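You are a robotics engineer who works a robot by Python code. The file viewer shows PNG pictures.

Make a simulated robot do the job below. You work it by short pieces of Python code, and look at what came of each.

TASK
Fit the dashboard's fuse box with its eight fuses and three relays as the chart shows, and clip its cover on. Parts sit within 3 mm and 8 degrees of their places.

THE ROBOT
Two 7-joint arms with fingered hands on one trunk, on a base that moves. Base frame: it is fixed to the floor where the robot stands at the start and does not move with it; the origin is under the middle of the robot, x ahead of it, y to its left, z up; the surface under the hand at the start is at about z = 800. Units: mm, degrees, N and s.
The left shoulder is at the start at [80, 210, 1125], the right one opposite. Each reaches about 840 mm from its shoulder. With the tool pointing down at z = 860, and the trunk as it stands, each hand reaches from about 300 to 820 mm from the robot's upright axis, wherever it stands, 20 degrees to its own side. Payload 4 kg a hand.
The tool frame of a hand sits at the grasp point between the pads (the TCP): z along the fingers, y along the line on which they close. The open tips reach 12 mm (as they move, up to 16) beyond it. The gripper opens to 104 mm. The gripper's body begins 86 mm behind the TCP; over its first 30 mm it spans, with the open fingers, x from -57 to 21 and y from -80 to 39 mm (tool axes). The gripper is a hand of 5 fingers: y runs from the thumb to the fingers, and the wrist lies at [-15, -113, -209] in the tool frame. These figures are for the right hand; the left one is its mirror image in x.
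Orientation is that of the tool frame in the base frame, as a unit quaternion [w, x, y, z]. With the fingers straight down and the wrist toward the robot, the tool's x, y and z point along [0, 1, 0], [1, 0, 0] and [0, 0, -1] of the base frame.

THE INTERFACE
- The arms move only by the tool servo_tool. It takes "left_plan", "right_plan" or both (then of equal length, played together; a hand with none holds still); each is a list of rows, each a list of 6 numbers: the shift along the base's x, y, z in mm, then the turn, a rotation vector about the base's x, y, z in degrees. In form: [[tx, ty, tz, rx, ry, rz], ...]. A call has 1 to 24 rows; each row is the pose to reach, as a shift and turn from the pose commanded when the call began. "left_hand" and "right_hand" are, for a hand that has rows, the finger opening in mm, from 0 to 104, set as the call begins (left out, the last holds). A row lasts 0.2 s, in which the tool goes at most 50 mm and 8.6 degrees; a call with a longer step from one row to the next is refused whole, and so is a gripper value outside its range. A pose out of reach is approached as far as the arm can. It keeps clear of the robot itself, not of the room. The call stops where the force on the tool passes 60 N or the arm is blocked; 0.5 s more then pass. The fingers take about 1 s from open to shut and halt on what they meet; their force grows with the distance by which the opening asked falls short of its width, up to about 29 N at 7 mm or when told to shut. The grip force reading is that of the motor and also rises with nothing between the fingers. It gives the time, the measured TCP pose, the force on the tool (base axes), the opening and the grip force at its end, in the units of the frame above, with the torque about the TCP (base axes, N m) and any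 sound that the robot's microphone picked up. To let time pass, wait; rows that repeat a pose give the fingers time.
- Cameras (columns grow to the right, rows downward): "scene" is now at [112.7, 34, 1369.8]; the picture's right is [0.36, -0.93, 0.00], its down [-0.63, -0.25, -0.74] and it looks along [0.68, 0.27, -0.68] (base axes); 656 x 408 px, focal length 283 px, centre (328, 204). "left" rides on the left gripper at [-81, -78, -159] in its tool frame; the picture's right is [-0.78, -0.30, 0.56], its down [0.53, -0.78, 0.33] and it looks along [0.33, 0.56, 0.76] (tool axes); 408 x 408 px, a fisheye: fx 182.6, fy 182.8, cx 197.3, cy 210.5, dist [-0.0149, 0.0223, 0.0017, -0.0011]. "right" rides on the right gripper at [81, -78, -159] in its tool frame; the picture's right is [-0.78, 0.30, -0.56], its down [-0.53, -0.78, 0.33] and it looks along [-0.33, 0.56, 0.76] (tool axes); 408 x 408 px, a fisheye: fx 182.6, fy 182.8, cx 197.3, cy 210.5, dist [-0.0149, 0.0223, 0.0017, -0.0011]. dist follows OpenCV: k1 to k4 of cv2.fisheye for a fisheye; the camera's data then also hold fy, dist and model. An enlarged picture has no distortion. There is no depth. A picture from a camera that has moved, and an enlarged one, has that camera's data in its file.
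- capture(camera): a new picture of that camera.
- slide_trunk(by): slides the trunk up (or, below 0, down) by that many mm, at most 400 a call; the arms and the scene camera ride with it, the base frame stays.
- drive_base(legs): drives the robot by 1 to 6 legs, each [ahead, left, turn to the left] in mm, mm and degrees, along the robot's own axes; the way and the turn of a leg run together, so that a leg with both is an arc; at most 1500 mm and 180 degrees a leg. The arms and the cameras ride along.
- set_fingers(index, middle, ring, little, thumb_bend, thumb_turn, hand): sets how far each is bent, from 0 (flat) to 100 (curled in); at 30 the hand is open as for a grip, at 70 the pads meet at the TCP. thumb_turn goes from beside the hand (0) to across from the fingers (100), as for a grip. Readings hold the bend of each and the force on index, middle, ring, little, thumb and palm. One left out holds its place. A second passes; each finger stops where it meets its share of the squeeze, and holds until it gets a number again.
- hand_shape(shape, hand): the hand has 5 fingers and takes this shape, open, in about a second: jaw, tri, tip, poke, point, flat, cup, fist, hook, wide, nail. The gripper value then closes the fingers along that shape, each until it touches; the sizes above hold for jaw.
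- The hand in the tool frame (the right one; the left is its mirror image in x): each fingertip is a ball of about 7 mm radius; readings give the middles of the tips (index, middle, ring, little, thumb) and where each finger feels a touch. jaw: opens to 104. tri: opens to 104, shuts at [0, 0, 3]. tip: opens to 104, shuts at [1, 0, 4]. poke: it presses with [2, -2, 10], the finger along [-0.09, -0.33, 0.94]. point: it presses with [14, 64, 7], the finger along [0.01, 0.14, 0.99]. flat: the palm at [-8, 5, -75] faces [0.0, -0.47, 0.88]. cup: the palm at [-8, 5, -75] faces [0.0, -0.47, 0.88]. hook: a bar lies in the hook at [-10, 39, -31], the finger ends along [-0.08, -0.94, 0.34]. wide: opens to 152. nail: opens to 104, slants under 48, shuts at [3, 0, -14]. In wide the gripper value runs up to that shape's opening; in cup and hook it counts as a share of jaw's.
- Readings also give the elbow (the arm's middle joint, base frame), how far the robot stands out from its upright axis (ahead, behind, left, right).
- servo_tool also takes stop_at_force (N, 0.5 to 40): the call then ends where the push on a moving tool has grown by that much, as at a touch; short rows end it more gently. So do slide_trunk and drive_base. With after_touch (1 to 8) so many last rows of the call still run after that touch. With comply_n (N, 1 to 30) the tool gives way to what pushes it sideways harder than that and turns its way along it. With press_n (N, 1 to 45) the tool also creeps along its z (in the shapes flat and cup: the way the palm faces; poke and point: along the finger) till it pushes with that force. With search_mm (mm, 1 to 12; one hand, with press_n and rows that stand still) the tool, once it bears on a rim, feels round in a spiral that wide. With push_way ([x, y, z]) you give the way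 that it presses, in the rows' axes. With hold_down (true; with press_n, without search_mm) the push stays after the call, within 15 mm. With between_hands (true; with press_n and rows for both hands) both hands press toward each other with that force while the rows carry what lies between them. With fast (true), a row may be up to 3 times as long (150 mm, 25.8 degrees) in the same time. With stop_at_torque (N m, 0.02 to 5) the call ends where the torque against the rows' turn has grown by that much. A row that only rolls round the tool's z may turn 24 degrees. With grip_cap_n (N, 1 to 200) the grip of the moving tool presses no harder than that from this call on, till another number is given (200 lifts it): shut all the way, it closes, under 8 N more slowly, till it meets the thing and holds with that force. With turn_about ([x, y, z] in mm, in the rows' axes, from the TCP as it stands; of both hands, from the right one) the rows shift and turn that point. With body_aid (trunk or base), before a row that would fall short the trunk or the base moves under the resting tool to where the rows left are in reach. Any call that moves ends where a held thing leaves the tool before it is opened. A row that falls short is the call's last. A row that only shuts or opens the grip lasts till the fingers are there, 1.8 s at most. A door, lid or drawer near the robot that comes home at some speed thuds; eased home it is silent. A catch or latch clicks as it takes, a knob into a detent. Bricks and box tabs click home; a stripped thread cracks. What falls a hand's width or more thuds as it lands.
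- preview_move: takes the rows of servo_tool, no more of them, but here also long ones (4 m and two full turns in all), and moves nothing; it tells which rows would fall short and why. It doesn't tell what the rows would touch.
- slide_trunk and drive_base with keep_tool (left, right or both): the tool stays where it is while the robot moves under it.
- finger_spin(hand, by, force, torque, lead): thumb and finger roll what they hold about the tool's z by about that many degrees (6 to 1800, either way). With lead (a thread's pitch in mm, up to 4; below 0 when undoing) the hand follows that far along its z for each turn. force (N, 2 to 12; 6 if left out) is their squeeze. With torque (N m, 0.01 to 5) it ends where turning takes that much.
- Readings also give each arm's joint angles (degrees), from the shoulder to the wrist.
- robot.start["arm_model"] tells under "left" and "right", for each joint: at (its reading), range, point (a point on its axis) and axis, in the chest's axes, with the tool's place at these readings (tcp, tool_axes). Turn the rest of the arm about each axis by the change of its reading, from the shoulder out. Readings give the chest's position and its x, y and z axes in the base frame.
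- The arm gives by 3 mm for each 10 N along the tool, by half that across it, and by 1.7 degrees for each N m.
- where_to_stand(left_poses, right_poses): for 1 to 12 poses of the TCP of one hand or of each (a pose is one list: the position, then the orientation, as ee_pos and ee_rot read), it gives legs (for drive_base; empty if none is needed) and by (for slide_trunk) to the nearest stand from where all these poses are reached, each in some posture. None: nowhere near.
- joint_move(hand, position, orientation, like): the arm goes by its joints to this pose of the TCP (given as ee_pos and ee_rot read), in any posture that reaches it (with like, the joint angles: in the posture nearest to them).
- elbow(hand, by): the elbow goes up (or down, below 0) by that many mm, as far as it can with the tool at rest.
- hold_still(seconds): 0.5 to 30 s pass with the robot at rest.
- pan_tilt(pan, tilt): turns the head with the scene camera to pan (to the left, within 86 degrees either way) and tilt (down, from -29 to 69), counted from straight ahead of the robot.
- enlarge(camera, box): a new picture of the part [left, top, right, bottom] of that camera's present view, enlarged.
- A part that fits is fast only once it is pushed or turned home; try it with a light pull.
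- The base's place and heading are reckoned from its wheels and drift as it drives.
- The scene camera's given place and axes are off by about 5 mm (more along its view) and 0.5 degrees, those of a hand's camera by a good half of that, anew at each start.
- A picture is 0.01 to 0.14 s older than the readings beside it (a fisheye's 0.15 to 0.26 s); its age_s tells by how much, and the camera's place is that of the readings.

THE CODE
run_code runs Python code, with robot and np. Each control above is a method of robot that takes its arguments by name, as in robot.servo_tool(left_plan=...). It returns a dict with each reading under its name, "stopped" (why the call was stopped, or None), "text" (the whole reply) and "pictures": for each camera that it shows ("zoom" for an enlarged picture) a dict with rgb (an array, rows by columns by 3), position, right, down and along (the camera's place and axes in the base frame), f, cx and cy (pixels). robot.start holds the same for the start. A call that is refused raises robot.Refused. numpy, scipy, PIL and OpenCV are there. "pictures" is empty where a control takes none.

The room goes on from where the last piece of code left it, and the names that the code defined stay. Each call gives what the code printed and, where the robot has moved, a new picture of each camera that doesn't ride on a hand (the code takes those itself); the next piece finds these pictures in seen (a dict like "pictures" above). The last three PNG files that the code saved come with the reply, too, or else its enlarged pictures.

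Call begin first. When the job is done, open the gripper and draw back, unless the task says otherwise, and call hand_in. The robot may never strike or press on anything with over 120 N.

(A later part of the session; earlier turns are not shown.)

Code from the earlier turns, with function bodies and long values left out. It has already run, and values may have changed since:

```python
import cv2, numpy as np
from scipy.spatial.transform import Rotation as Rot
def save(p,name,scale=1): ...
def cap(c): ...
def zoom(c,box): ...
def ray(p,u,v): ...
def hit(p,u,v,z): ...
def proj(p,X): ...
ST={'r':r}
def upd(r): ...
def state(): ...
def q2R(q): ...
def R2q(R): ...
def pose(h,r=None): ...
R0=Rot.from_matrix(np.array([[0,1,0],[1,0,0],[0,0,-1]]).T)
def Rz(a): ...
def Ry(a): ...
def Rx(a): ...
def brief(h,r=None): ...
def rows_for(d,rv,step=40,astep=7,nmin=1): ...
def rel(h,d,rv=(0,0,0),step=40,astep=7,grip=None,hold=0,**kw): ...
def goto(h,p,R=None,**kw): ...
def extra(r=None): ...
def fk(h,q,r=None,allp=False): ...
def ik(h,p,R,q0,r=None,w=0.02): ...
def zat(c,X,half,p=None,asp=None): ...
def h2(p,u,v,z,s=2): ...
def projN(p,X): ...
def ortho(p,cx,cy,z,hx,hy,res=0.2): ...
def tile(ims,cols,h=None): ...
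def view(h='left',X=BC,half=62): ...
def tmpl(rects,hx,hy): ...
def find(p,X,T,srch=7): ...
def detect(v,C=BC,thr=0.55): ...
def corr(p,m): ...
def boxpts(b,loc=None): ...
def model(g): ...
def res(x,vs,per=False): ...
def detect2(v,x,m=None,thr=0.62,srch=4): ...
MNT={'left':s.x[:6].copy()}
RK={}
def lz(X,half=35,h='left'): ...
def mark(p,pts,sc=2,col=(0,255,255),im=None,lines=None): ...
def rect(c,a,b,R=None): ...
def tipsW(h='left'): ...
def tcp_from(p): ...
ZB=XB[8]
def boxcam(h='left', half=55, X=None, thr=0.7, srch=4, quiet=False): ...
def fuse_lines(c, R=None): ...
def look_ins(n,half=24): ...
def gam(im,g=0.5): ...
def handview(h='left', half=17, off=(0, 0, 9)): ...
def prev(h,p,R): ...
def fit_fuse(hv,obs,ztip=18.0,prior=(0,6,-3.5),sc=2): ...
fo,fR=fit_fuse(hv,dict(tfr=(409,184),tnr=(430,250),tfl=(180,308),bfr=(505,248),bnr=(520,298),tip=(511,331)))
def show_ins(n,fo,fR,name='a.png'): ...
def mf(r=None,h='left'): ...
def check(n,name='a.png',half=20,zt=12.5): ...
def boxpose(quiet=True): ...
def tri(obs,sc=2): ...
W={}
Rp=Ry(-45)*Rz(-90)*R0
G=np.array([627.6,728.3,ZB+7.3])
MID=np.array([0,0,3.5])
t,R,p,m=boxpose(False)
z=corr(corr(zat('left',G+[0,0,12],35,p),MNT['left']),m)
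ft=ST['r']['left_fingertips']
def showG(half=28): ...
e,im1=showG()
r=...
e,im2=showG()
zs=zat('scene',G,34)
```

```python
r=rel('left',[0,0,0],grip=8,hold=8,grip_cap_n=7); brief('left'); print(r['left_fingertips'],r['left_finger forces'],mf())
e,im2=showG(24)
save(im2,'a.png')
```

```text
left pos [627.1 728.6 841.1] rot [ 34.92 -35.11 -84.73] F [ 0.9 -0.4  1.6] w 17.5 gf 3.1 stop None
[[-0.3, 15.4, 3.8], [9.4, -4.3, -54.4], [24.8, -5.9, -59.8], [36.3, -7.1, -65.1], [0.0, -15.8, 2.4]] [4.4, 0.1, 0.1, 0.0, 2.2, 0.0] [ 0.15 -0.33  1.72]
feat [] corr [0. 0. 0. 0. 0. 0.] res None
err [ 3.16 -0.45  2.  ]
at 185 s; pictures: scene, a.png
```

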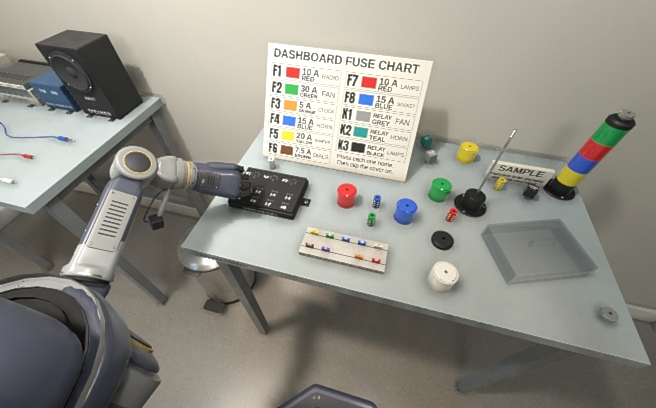

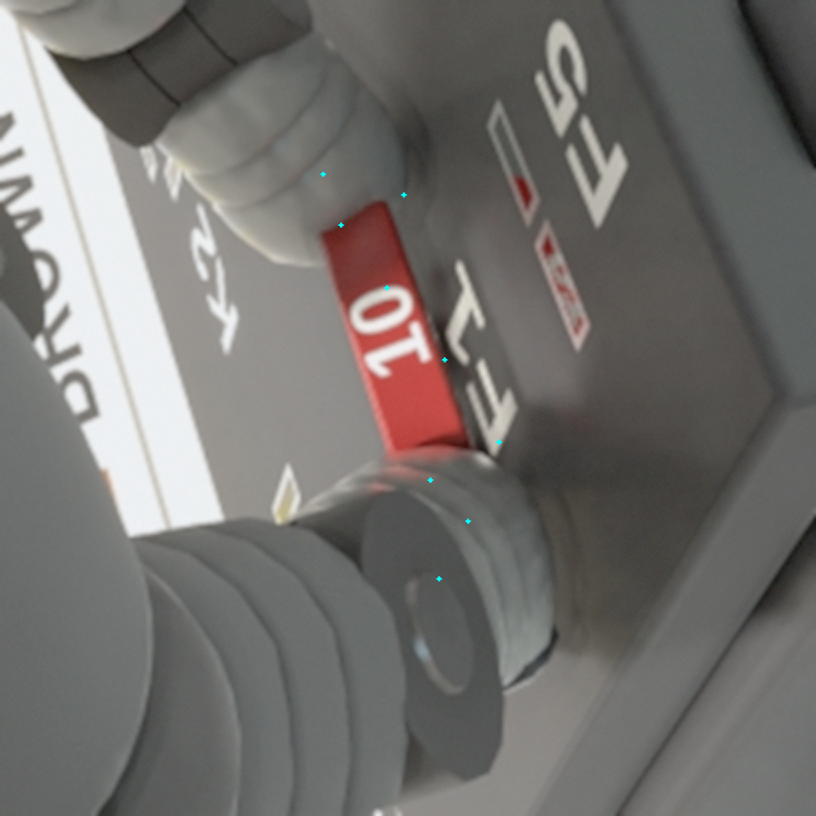

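```python
r=rel('left',[0,0,1],hold=6); brief('left'); print(r['left_fingertips'],r['left_finger forces'],mf())
r=rel('left',[-3,0,5],step=1.5,hold=2); brief('left'); print(r['left_finger forces'],mf())
r=rel('left',[0,0,12],step=3,hold=2); brief('left'); print(r['left_fingertips'],r['left_finger forces'],mf()); extra()
state(); hv=handview(half=20,off=(3,0,6)); hv['rgb']=gam(hv['rgb'],0.6); save(mark(hv,[]),'a.png')
```

```text
left pos [626.8 727.9 841.6] rot [ 35.01 -35.01 -84.73] F [ 0.2 -0.3  0.2] w 16.6 gf 2.9 stop None
[[-1.2, 14.8, 4.3], [8.8, -3.7, -54.1], [25.4, -5.7, -60.1], [36.5, -6.6, -66.9], [0.0, -15.8, 2.4]] [2.5, 0.0, 0.0, 0.0, 2.6, 0.0] [ 0.36 -0.09 -0.02]
left pos [625.3 729.  845.9] rot [ 35.01 -35.01 -84.73] F [ 0.2  0.6 -0.3] w 16.6 gf 2.7 stop None
[2.5, 0.0, 0.0, 0.0, 2.5, 0.1] [-0.13  0.02  0.02]
left pos [623.5 728.8 858.8] rot [ 35.01 -35.01 -84.73] F [ 0.   0.1 -0.8] w 17.5 gf 3.3 stop None
[[-1.2, 14.8, 4.3], [8.8, -3.7, -54.1], [25.4, -5.7, -60.1], [36.5, -6.6, -66.9], [0.0, -15.8, 2.4]] [2.4, 0.0, 0.0, 0.0, 2.4, 0.0] [ 0.05 -0.07  0.09]
  >> left joints allow a turn about the tool's z of: [190.0, -130.0]
at 190 s; pictures: scene, a.png
```

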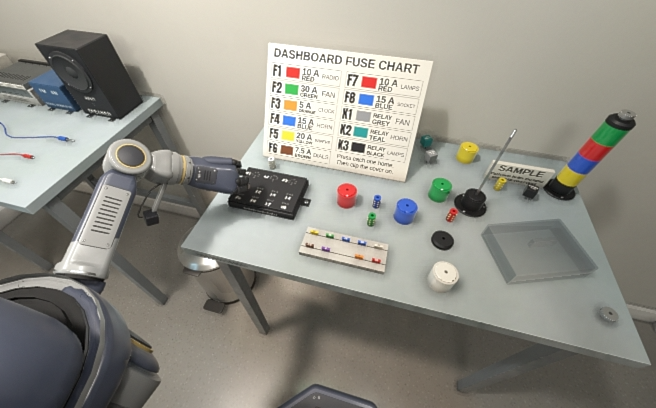

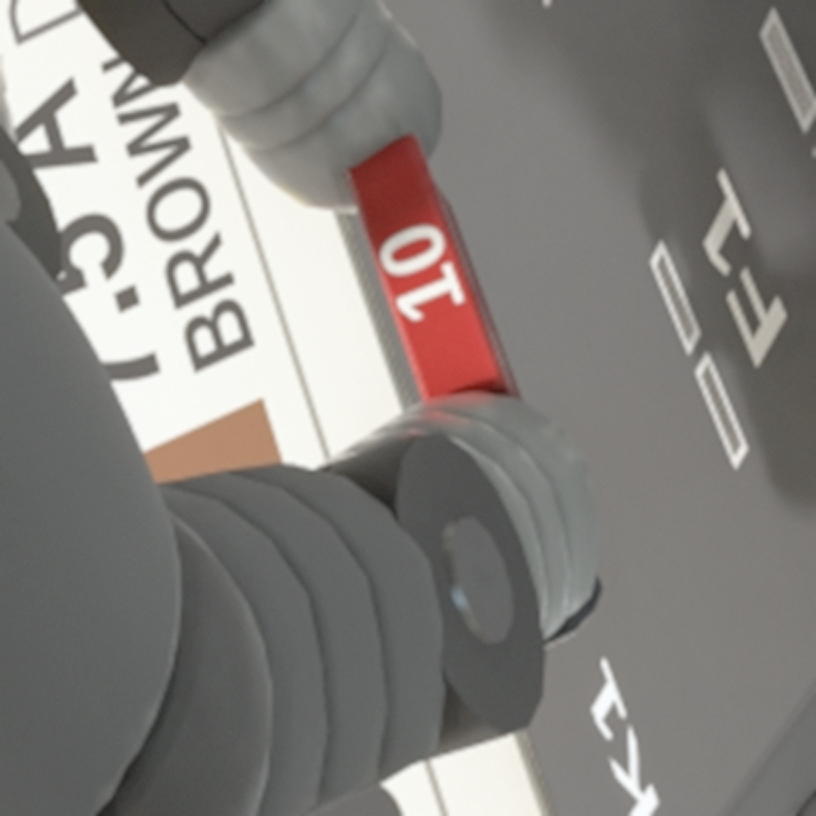

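```python
Ru=Ry(16)*Rz(-90)*R0
r=rel('left',[0,0,30],step=15)
prev('left',[600,650,900],Rz(-90)*R0)
prev('left',[519,444,860],Ru)
prev('left',[519,444,828],Ru)
for dz in(0,100,200):
    rr=dict(ST['r']); rr['chest position']=np.array(rr['chest position'])+[0,0,dz]
    q,e_=ik('left',np.array([519,444,828]),Ru,[51,77,-63,48,100,-103,-90],rr); print(dz,q,e_,fk('left',q,rr,True)[3])
```

```text
['every row is in reach', 'left fingertips at the last pose, as now bent (base frame): [[600.0, 634.0, 896.0], [610.0, 652.0, 954.0], [626.0, 655.0, 961.0], [637.0, 656.0, 967.0], [601.0, 665.0, 897.0]]']
['every row is in reach', 'left fingertips at the last pose, as now bent (base frame): [[518.0, 428.0, 857.0], [543.0, 446.0, 910.0], [561.0, 449.0, 912.0], [573.0, 450.0, 915.0], [519.0, 459.0, 857.0]]']
['every row is in reach', 'left fingertips at the last pose, as now bent (base frame): [[518.0, 428.0, 825.0], [543.0, 446.0, 878.0], [561.0, 449.0, 880.0], [573.0, 450.0, 883.0], [519.0, 459.0, 825.0]]']
0 [ 37.44  59.01 -74.11  81.72  94.54 -86.11 -45.39] 0.009809127770754784 [367.45 749.77 966.84]
100 [ 36.83  49.29 -78.1   72.11  87.59 -79.9  -57.01] 0.00931251702736485 [ 345.25  730.45 1027.19]
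200 [ 31.17  42.83 -78.45  55.28  86.47 -72.12 -71.16] 0.007127637705212282 [ 338.8   700.96 1103.17]
at 191 s; pictures: scene
```

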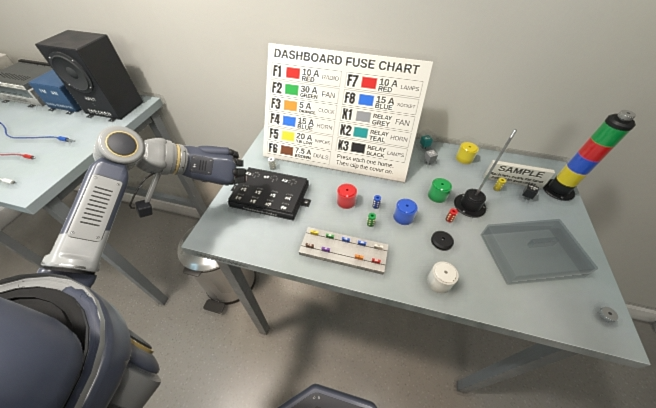

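```python
r=goto('left',[600,650,900],Rz(-90)*R0,step=25,astep=5); brief('left')
T=RK['r1']
r=goto('left',[T[0],T[1],880],Ru,step=25,astep=5); brief('left')
r=goto('left',[T[0]+1,T[1],850],Ru,step=15,hold=2); brief('left'); print(r['left_finger forces'],r['left_joint angles']); extra()
state(); z=lz(T+[0,0,8],30); zs=zat('scene',T+[0,0,10],34)
t,R=tcp_from(cap('left')); print(t)
save(mark(z,[],lines=rect(RK['o'],5.2,19)+rect(RK['p'],5.2,19)+rect(RK['b1'],5.2,19)),'a.png'); save(zs,'b.png',2)
```

```text
left pos [601.3 651.  900.1] rot [  0.09  -0.09 -89.66] F [-0.4 -0.1 -0.1] w 17.5 gf 2.9 stop None
left pos [516.6 441.5 882.5] rot [-12.46  12.64 -89.48] F [-0.3 -0.7  0.8] w 17.5 gf 3.4 stop None
left pos [521.4 445.3 848.1] rot [-12.55  12.55 -89.48] F [-0.1  0.2 -0.2] w 17.5 gf 2.7 stop None
[2.4, 0.1, 0.0, 0.0, 2.4, 0.1] [37.7, 63.1, -75.2, 83.1, 98.3, -85.5, -43.3]
  >> left joints allow a turn about the tool's z of: [120.0, -220.0]
[521.43 446.57 848.59]
at 197 s; pictures: scene, a.png, b.png
```

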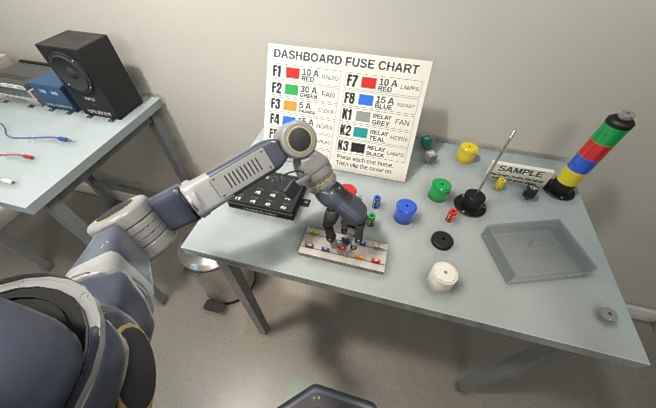

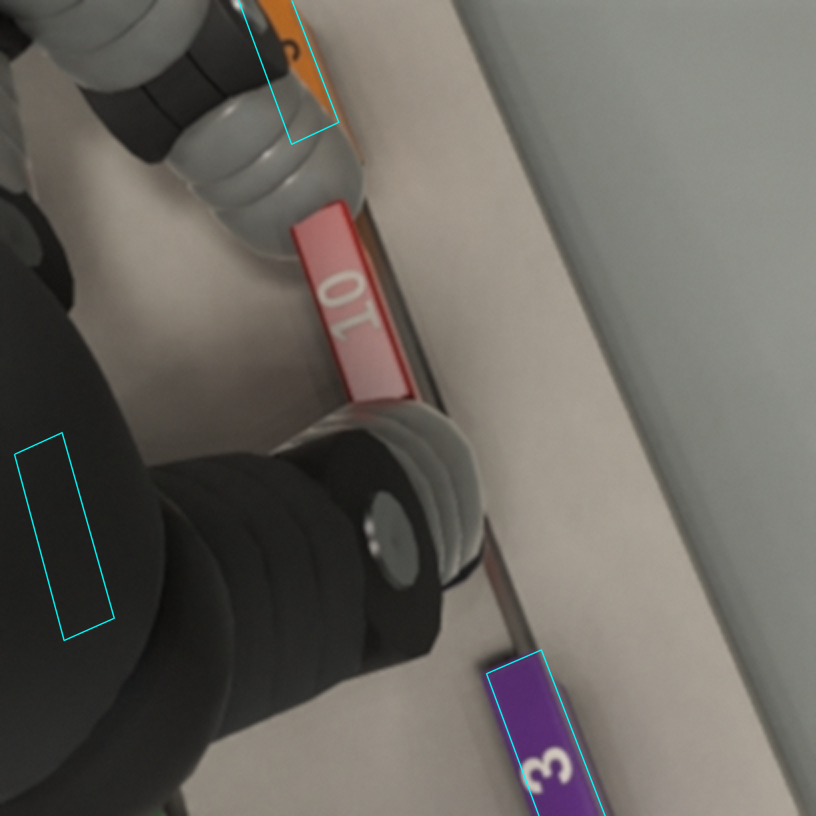

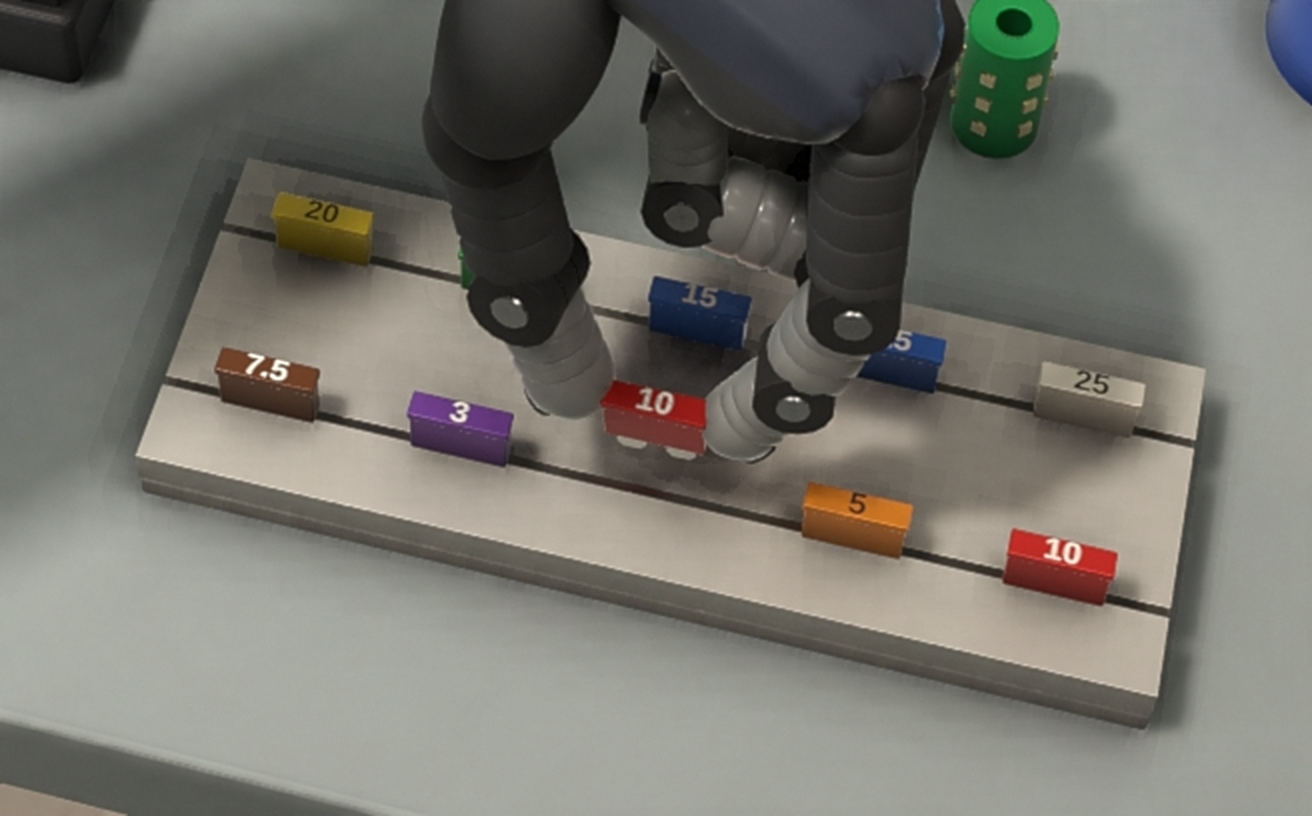

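```python
for uv in((366,210),(433,395),(525,648)): print('groove',h2(z,*uv,813.8))
for uv in((291,229),(354,401),(345,199),(414,395)): print('top',h2(z,*uv,848))
for uv in((366,255),(421,400)): print('bot',h2(z,*uv,835.5))
print(z['position'])
o=ortho(z,520,445,835.5,14,24,0.04); save(gam(o,0.8),'a.png')
```

```text
groove [518.61 421.23 813.8 ]
groove [518.96 442.37 813.8 ]
groove [519.34 468.19 813.8 ]
top [520.33 436.71 848.  ]
top [520.24 453.47 848.  ]
top [514.98 436.26 848.  ]
top [515.37 455.14 848.  ]
bot [516.92 436.03 835.5 ]
bot [516.9  450.86 835.5 ]
[ 487.37  526.2  1027.14]
at 197 s; pictures: a.png
```

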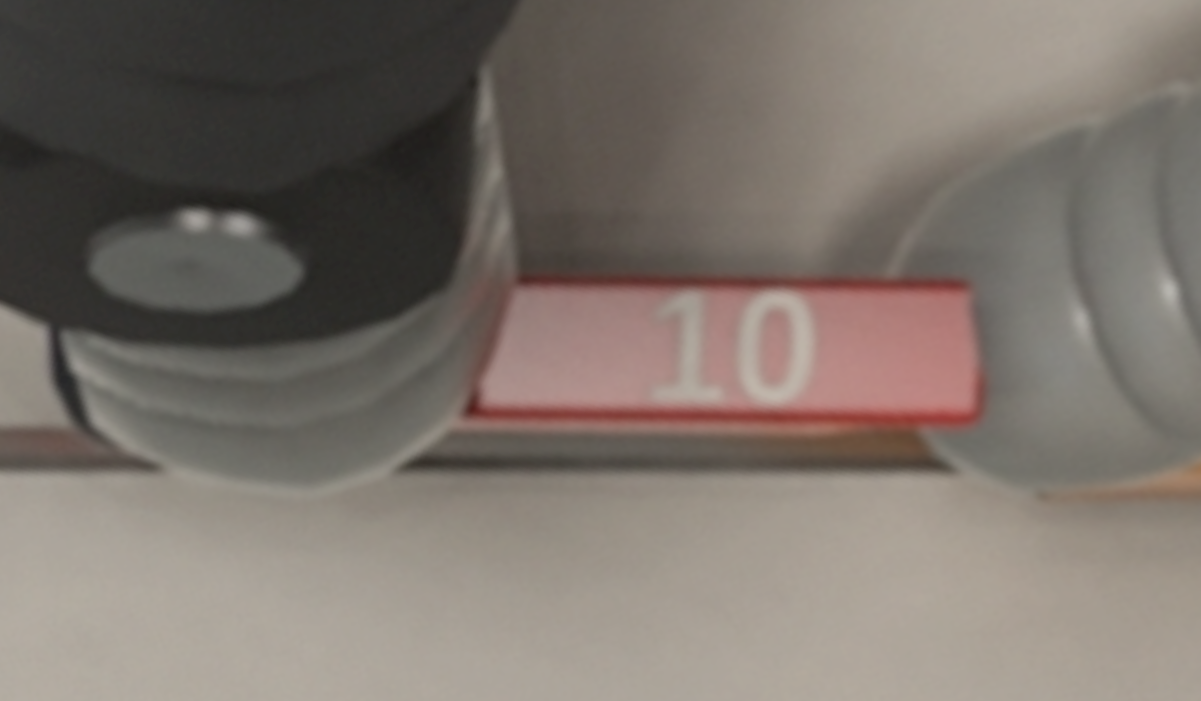

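```python
r=rel('left',[1.05,-1.5,-12],[0,4,0],step=4,hold=3); print(mf()); state()
t,R=tcp_from(cap('left')); print(t)
z=lz(T+[0,0,5],26)
zt=t[2]-0.6
o=ortho(z,520,445,zt,10,30,0.04)
o2=ortho(z,520,445,813.8,10,30,0.04)
save(np.vstack([gam(o,0.8),gam(o2,0.8)]),'a.png'); print(z['position'])
zs=zat('scene',T+[0,0,5],34); save(zs,'b.png',2)
```

```text
[ 0.45  0.11 -0.23]
[522.58 444.54 836.65]
[ 500.42  523.49 1017.36]
at 199 s; pictures: scene, a.png, b.png
```

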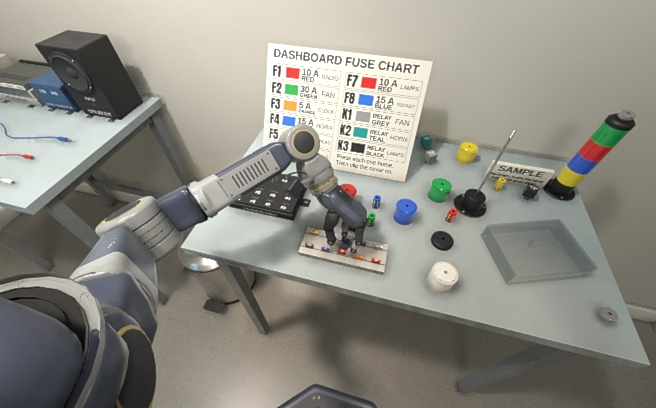

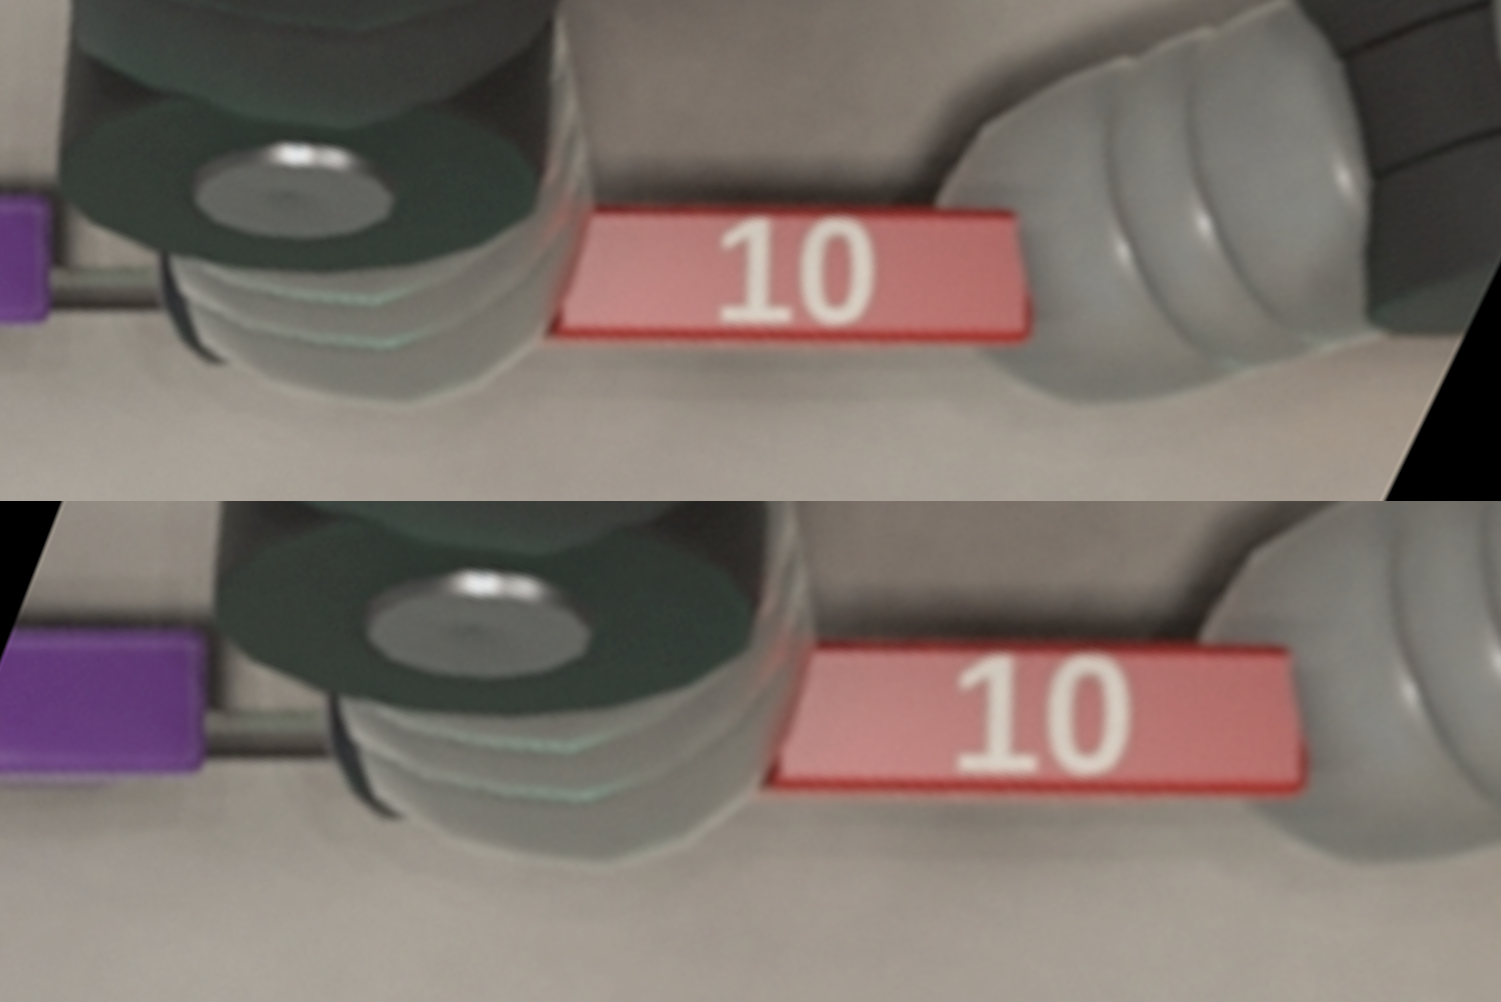

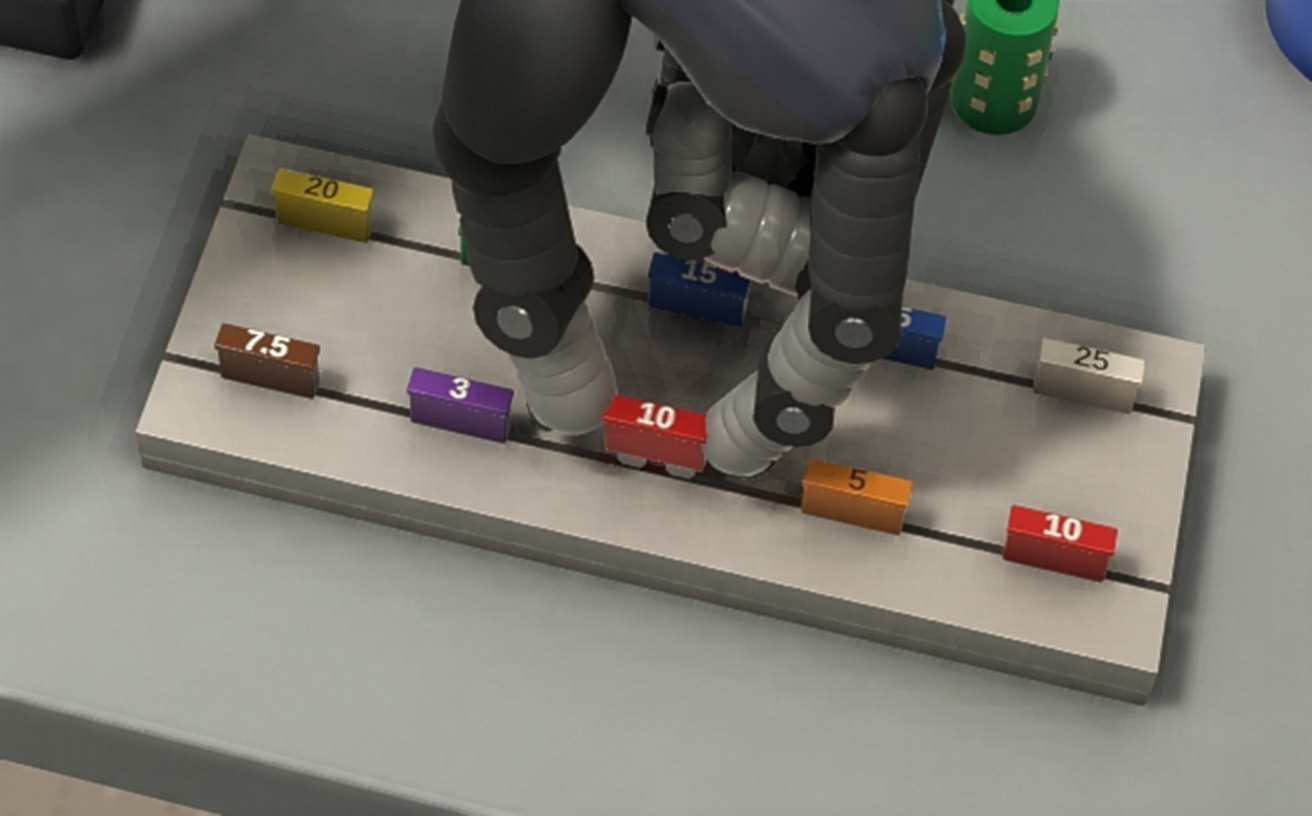

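```python
r=rel('left',[1.0,-0.5,-1.5],hold=3); print(mf())
for i in range(7):
    r=rel('left',[0,0,-1.2],hold=3); print(i,mf(),r['left_ee_pos'],r['left_finger forces'])
    if mf()[2]>0.8: break
t,R=tcp_from(cap('left')); print(t)
z=lz(T+[0,0,0],26); zt=t[2]-0.6
o=ortho(z,520,445,zt,10,30,0.04)
save(gam(o,0.8),'a.png')
zs=zat('scene',T+[0,0,5],34); save(zs,'b.png',2)
```

```text
[ 0.09 -0.12  0.18]
0 [-0.11 -0.16 -0.27] [524.8, 444.6, 833.7] [2.3, 0.0, 0.0, 0.1, 2.4, 0.0]
1 [0.31 0.05 0.85] [525.1, 442.3, 831.8] [2.3, 0.0, 0.0, 0.0, 2.3, 0.1]
[524.12 443.09 832.87]
at 202 s; pictures: scene, a.png, b.png
```

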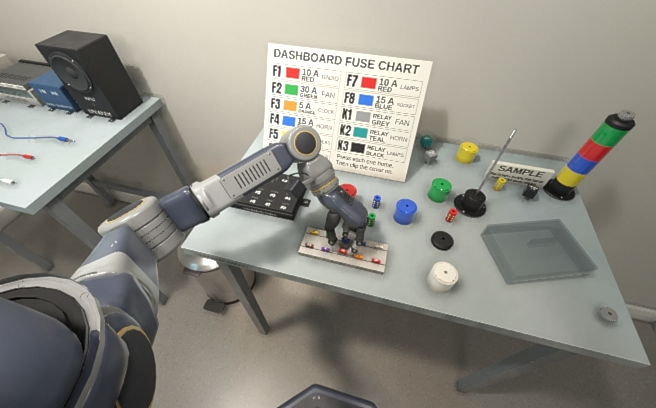

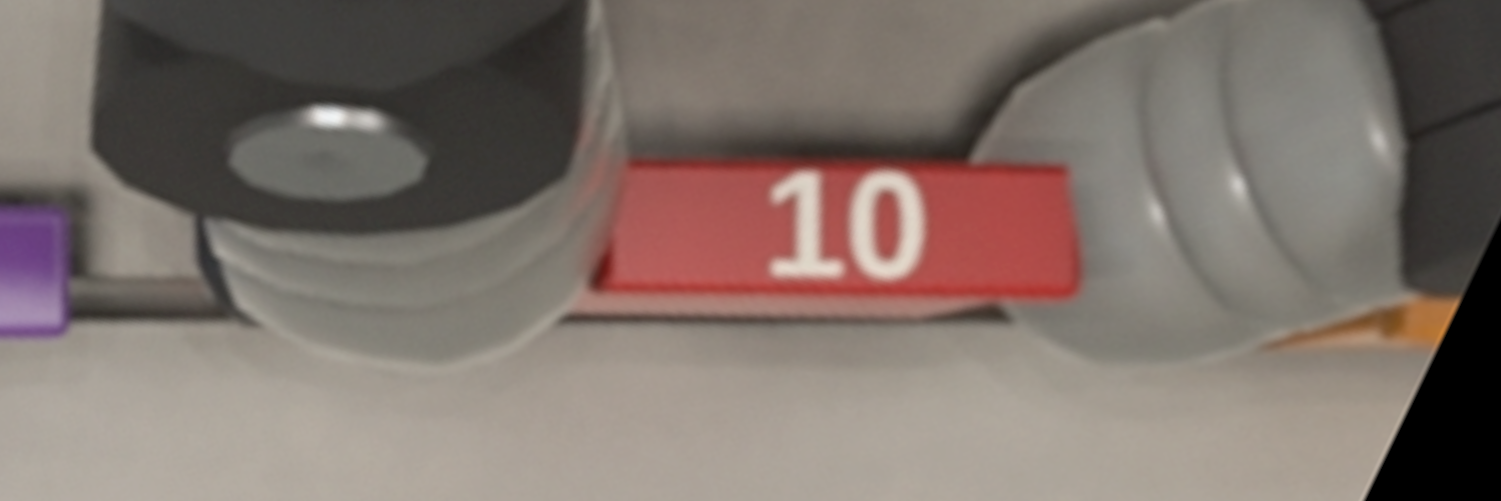

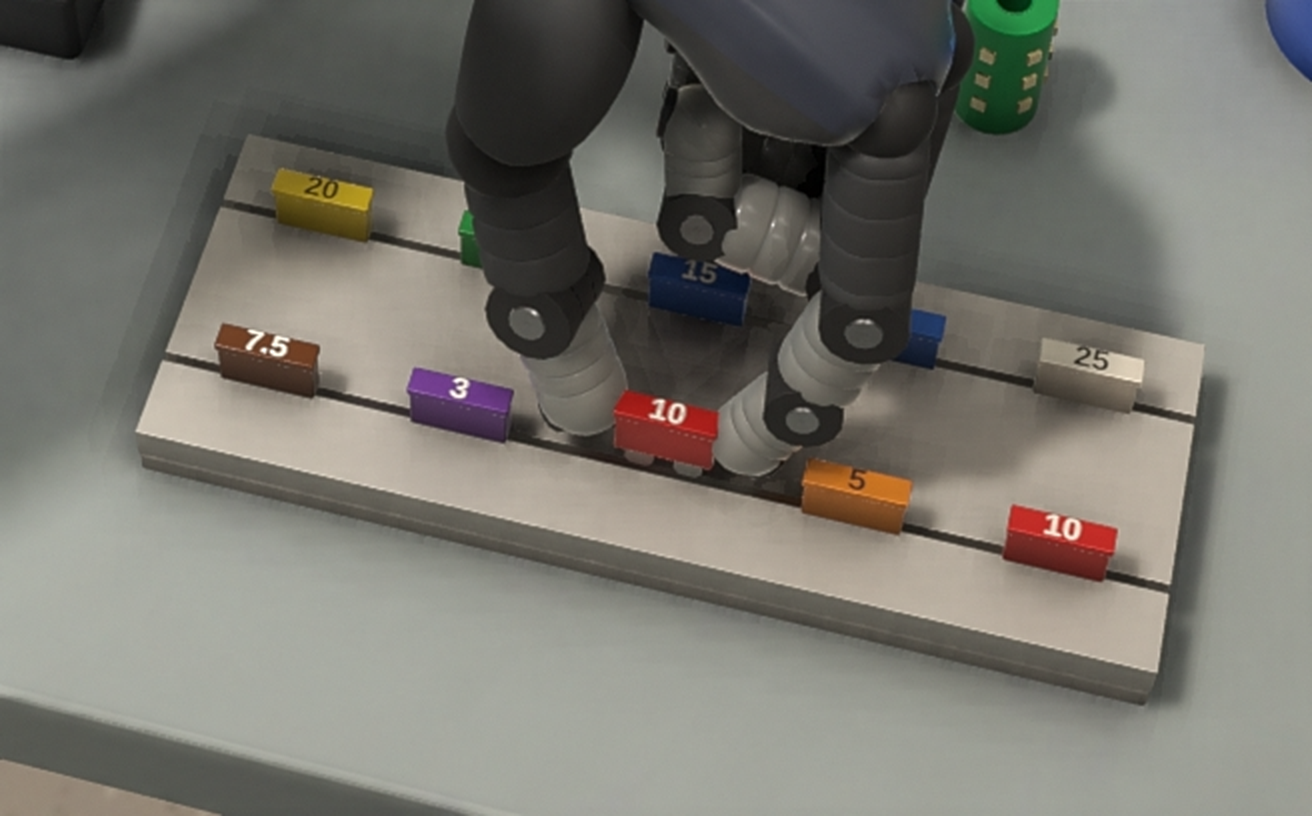

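```python
r=rel('left',[0,0,1.2],hold=2); print(mf())
r=rel('left',[-1.0,0.5,0],hold=3); print(mf())
for i in range(7):
    r=rel('left',[0,0,-1.2],hold=3); print(i,mf(),r['left_ee_pos'],r['left_finger forces'])
    if mf()[2]>0.8: break
t,R=tcp_from(cap('left')); print(t)
z=lz(T+[0,0,0],26); zt=t[2]-0.6
o=ortho(z,520,445,zt,10,30,0.04)
save(gam(o,0.8),'a.png')
zs=zat('scene',T+[0,0,5],34); save(zs,'b.png',2)
```

```text
[ 0.01 -0.02 -0.03]
[-0.07 -0.02 -0.25]
0 [ 0.1  -0.19  0.19] [524.4, 442.0, 830.6] [2.5, 0.0, 0.1, 0.0, 2.5, 0.0]
1 [-0.03 -0.03 -0.01] [524.7, 444.1, 829.8] [2.5, 0.1, 0.0, 0.0, 2.5, 0.1]
2 [-0.16 -0.11 -0.34] [522.1, 443.3, 828.4] [2.5, 0.0, 0.0, 0.0, 2.5, 0.0]
3 [ 0.19  0.17 -0.15] [523.9, 444.0, 827.4] [2.5, 0.0, 0.0, 0.1, 2.6, 0.0]
4 [ 0.08 -0.07  0.02] [524.6, 444.7, 826.1] [2.5, 0.0, 0.0, 0.0, 2.5, 0.0]
5 [0.08 0.54 2.98] [524.3, 445.1, 825.6] [5.2, 0.1, 0.0, 0.1, 8.3, 0.0]
[523.95 444.28 825.51]
at 209 s; pictures: scene, a.png, b.png
```

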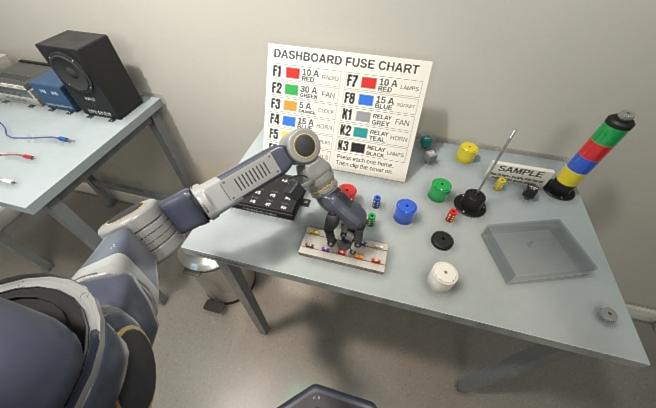

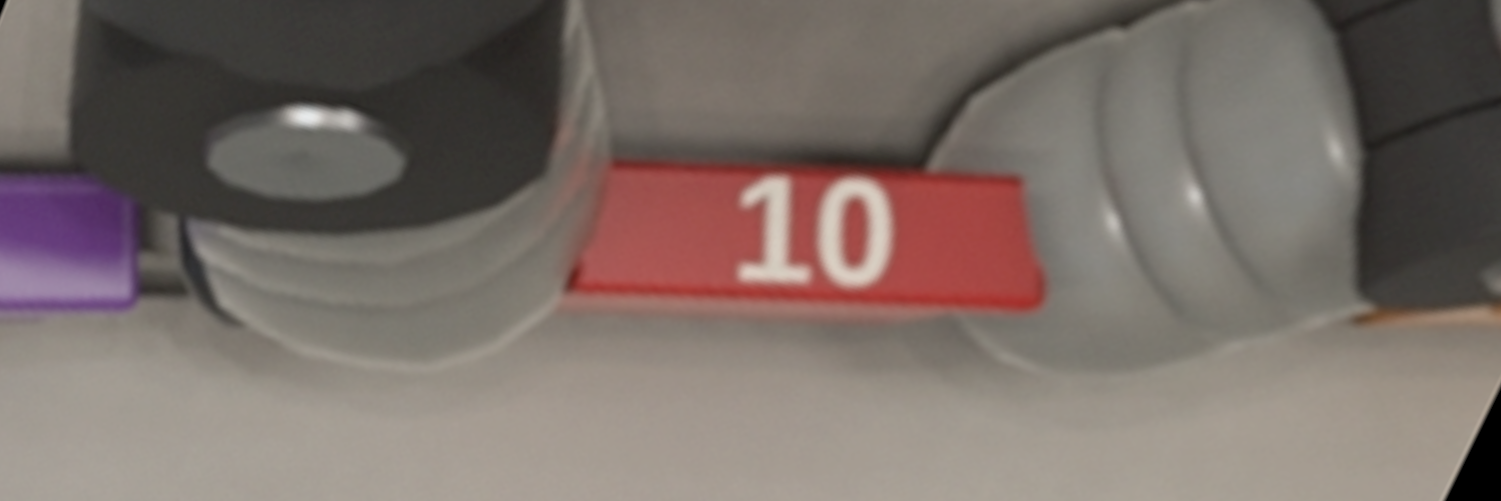

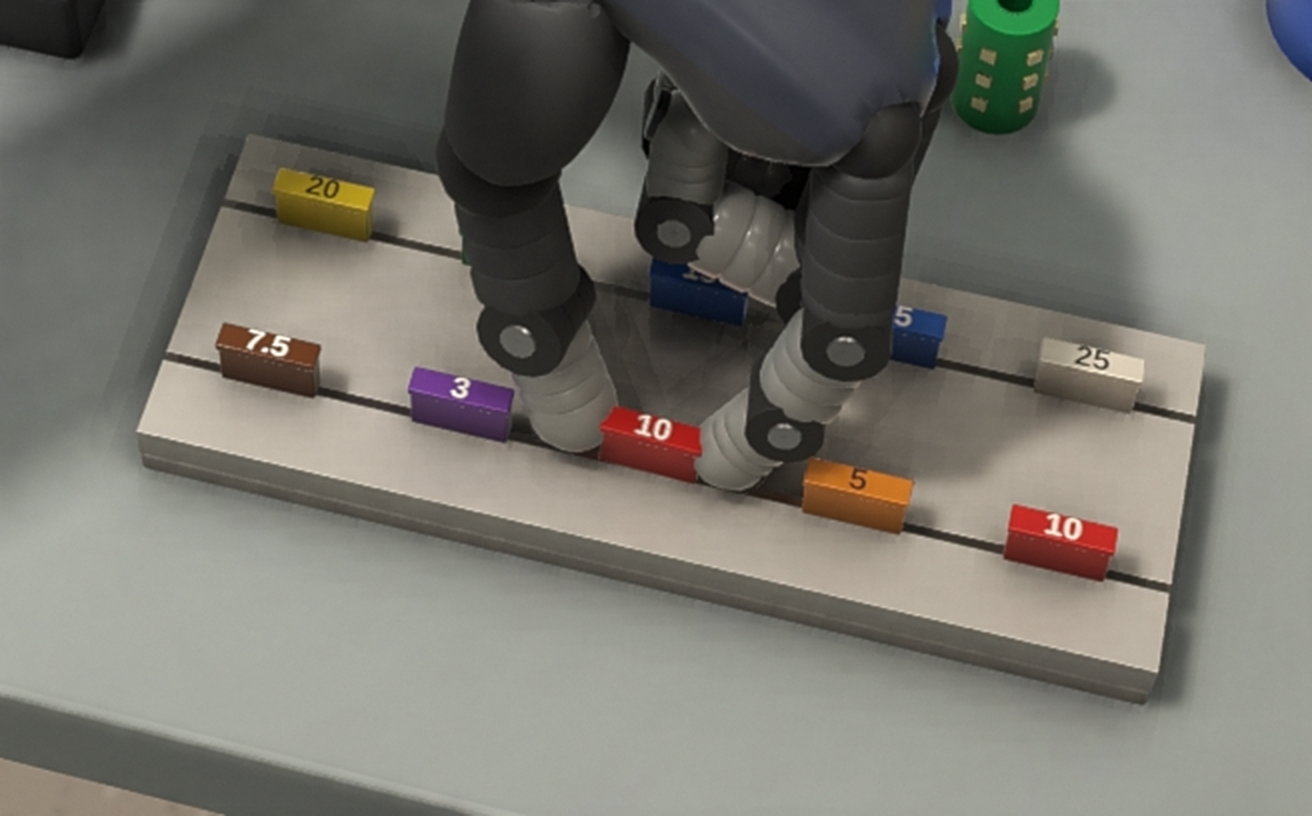

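```python
r=rel('left',[0,-0.5,1.2],hold=2); print(mf(),r['left_finger forces'])
r=rel('left',[0,0,0.5],grip=21,hold=5); print(mf(),r['left_finger forces'],r['left_fingertips'])
r=rel('left',[0,0,14],step=3); r=rel('left',[0,0,45],step=20)
RG=Rot.from_rotvec([0,-6,3.1],degrees=True)*R0
r=goto('left',[T[0]-3,T[1],880],RG); brief('left'); print(r['left_joint angles'],r['left_elbow'])
r=goto('left',[T[0]-3,T[1],848],RG,hold=2); brief('left')
state(); z=lz(T+[0,0,3],35); t,R=tcp_from(cap('left')); print(t)
save(ortho(z,T[0],T[1],825.8,20,30,0.05),'a.png')
save(mark(z,[],lines=rect(T,5.2,19)+rect(RK['o'],5.2,19)),'b.png')
```

```text
[ 0.04 -0.14  0.07] [2.4, 0.0, 0.0, 0.0, 2.3, 0.0]
[ 0.13 -0.1   0.14] [0.0, 0.0, 0.1, 0.0, 0.0, 0.0] [[0.7, 16.0, 3.9], [8.6, -3.9, -48.1], [25.5, -6.9, -56.3], [35.8, -7.5, -61.8], [0.4, -18.0, 2.1]]
left pos [516.8 441.9 882.1] rot [-0.24 -6.4   3.24] F [ 0.   0.  -0.3] w 22.1 gf 0.1 stop None
[31.6, 60.3, -87.3, 124.8, 20.9, -104.2, 78.8] [391.5, 731.8, 973.8]
left pos [513.3 446.3 847.9] rot [ 0.   -5.84  2.76] F [1.4 0.  0.2] w 22.1 gf 0.2 stop None
[513.66 444.86 849.05]
at 219 s; pictures: scene, a.png, b.png
```

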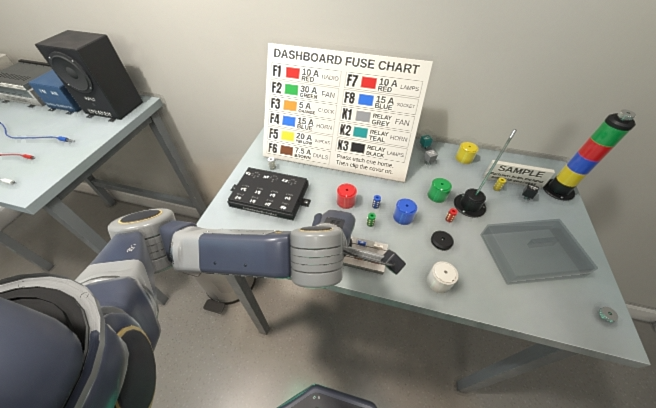

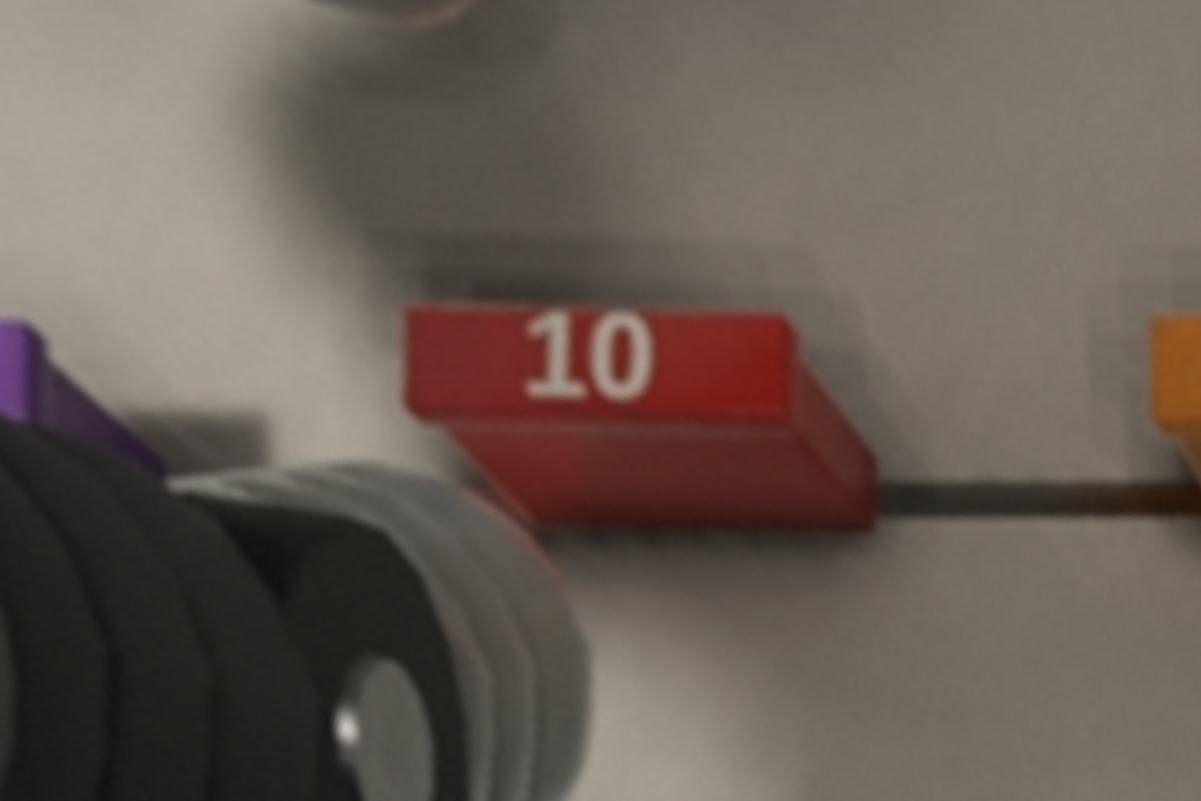

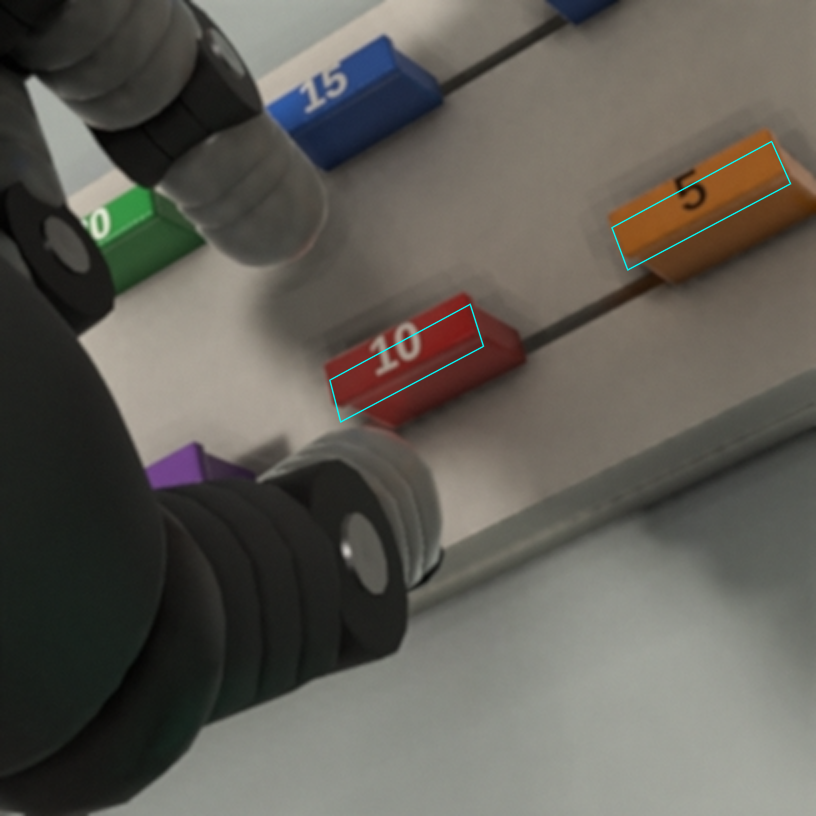

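```python
def find_fuse(z,T,zt=826.2):
    o=ortho(z,T[0],T[1],zt,12,16,0.1).astype(np.float32)
    ref=np.median(o[112:128,85:105].reshape(-1,3),0); bg=np.median(np.vstack([o[20:45,200:300].reshape(-1,3)]),0)
    ch=lambda a: a/(a.sum(-1,keepdims=True)+1e-3)
    d=ch(ref)-ch(bg); s=((ch(o)-ch(bg))@d)/(d@d)
    m=(s>0.5).astype(np.uint8); n,lab=cv2.connectedComponents(m); m=lab==lab[120,95]
    cols=np.where(m.any(0))[0]; c0=cols[0]
    top=np.array([np.argmax(m[:,c]) for c in range(c0+15,c0+170)]); r0=np.median(top)
    left=np.median([np.argmax(m[int(rr)]) for rr in range(int(r0)+10,int(r0)+42)])
    return np.array([T[0]+12-(r0-.5)*0.1-2.6,T[1]+16-(left-.5)*0.1-9.55,zt])
GP=np.array([-0.5,1.3,3.5])
def pick_fuse(key,cap_n=20,zg=827.0,approach=True):
    T=RK[key]
    if approach:
        p0=pose('left')[0]
        if p0[2]<870: rel('left',[0,0,878-p0[2]])
        goto('left',[T[0]-1,T[1],880],RG,grip=22)
        goto('left',[T[0]-1,T[1],848],RG,hold=2)
    state(); p=cap('left'); z=corr(zat('left',T+[0,0,3],35,p),MNT['left']); t,R=tcp_from(p)
    F=find_fuse(z,T); g=t+R.apply(GP); d=np.array([F[0]-g[0],F[1]-g[1],zg-t[2]]); print('fuse',F,'d',d)
    assert np.linalg.norm(F[:2]-T[:2])<4.5 and np.linalg.norm(d[:2])<9
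    rel('left',[d[0],d[1],d[2]+8],(RG*R.inv()).as_rotvec(degrees=True),step=8,hold=2)
    state(); p=cap('left'); z=corr(zat('left',T+[0,0,3],35,p),MNT['left']); t,R=tcp_from(p)
    F=find_fuse(z,T); g=t+R.apply(GP); d=np.array([F[0]-g[0],F[1]-g[1],(zg-t[2]-8)/2]); print('fuse',F,'d',d)
    assert np.linalg.norm(d[:2])<2.5
    r=rel('left',d,step=3,hold=3); print('down',mf(),r['left_ee_pos'])
    if mf()[2]>0.8: r=rel('left',[0,0,1.2],hold=2); print('up',mf())
    r=rel('left',[0,0,0],grip=0,hold=6,grip_cap_n=cap_n); print('grip',r['left_gripper_width'],r['left_finger forces'],r['left_fingertips'][0],r['left_fingertips'][4],mf())
    state(); print('tcp',tcp_from(cap('left'))[0])
    r=rel('left',[0,0,12],step=3); r=rel('left',[0,0,35],step=20,hold=1); print('lift',r['left_gripper_width'],r['left_finger forces'])
def inhand(name='a.png'):
    goto('left',[545,620,885],RG,hold=1); state(); hv=handview(); hv['rgb']=gam(hv['rgb'],0.75)
    save(tile([mark(hv,[]),mark(hv,[],lines=[(fo+fR.apply(a),fo+fR.apply(b)) for a,b in fuse_lines([0,0,0])])],2),name); return hv
pick_fuse('r1',approach=False)
hv=inhand()
```

```text
fuse [520.35 444.4  826.2 ] d [  5.01  -0.04 -22.06]
fuse [519.45 444.5  826.2 ] d [-0.6  -1.88 -7.55]
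down [ 0.12 -0.18  1.1 ] [519.4, 444.2, 826.1]
up [ 0.13 -0.44  2.27]
grip 2.5 [16.3, 0.1, 0.1, 0.0, 19.5, 0.0] [-2.2, 5.4, 3.3] [-0.1, -14.7, 3.7] [-1.18 -0.18  1.93]
tcp [518.57 445.53 826.44]
lift 1.4 [19.5, 0.0, 0.1, 0.0, 19.6, 0.1]
at 230 s; pictures: scene, a.png
```

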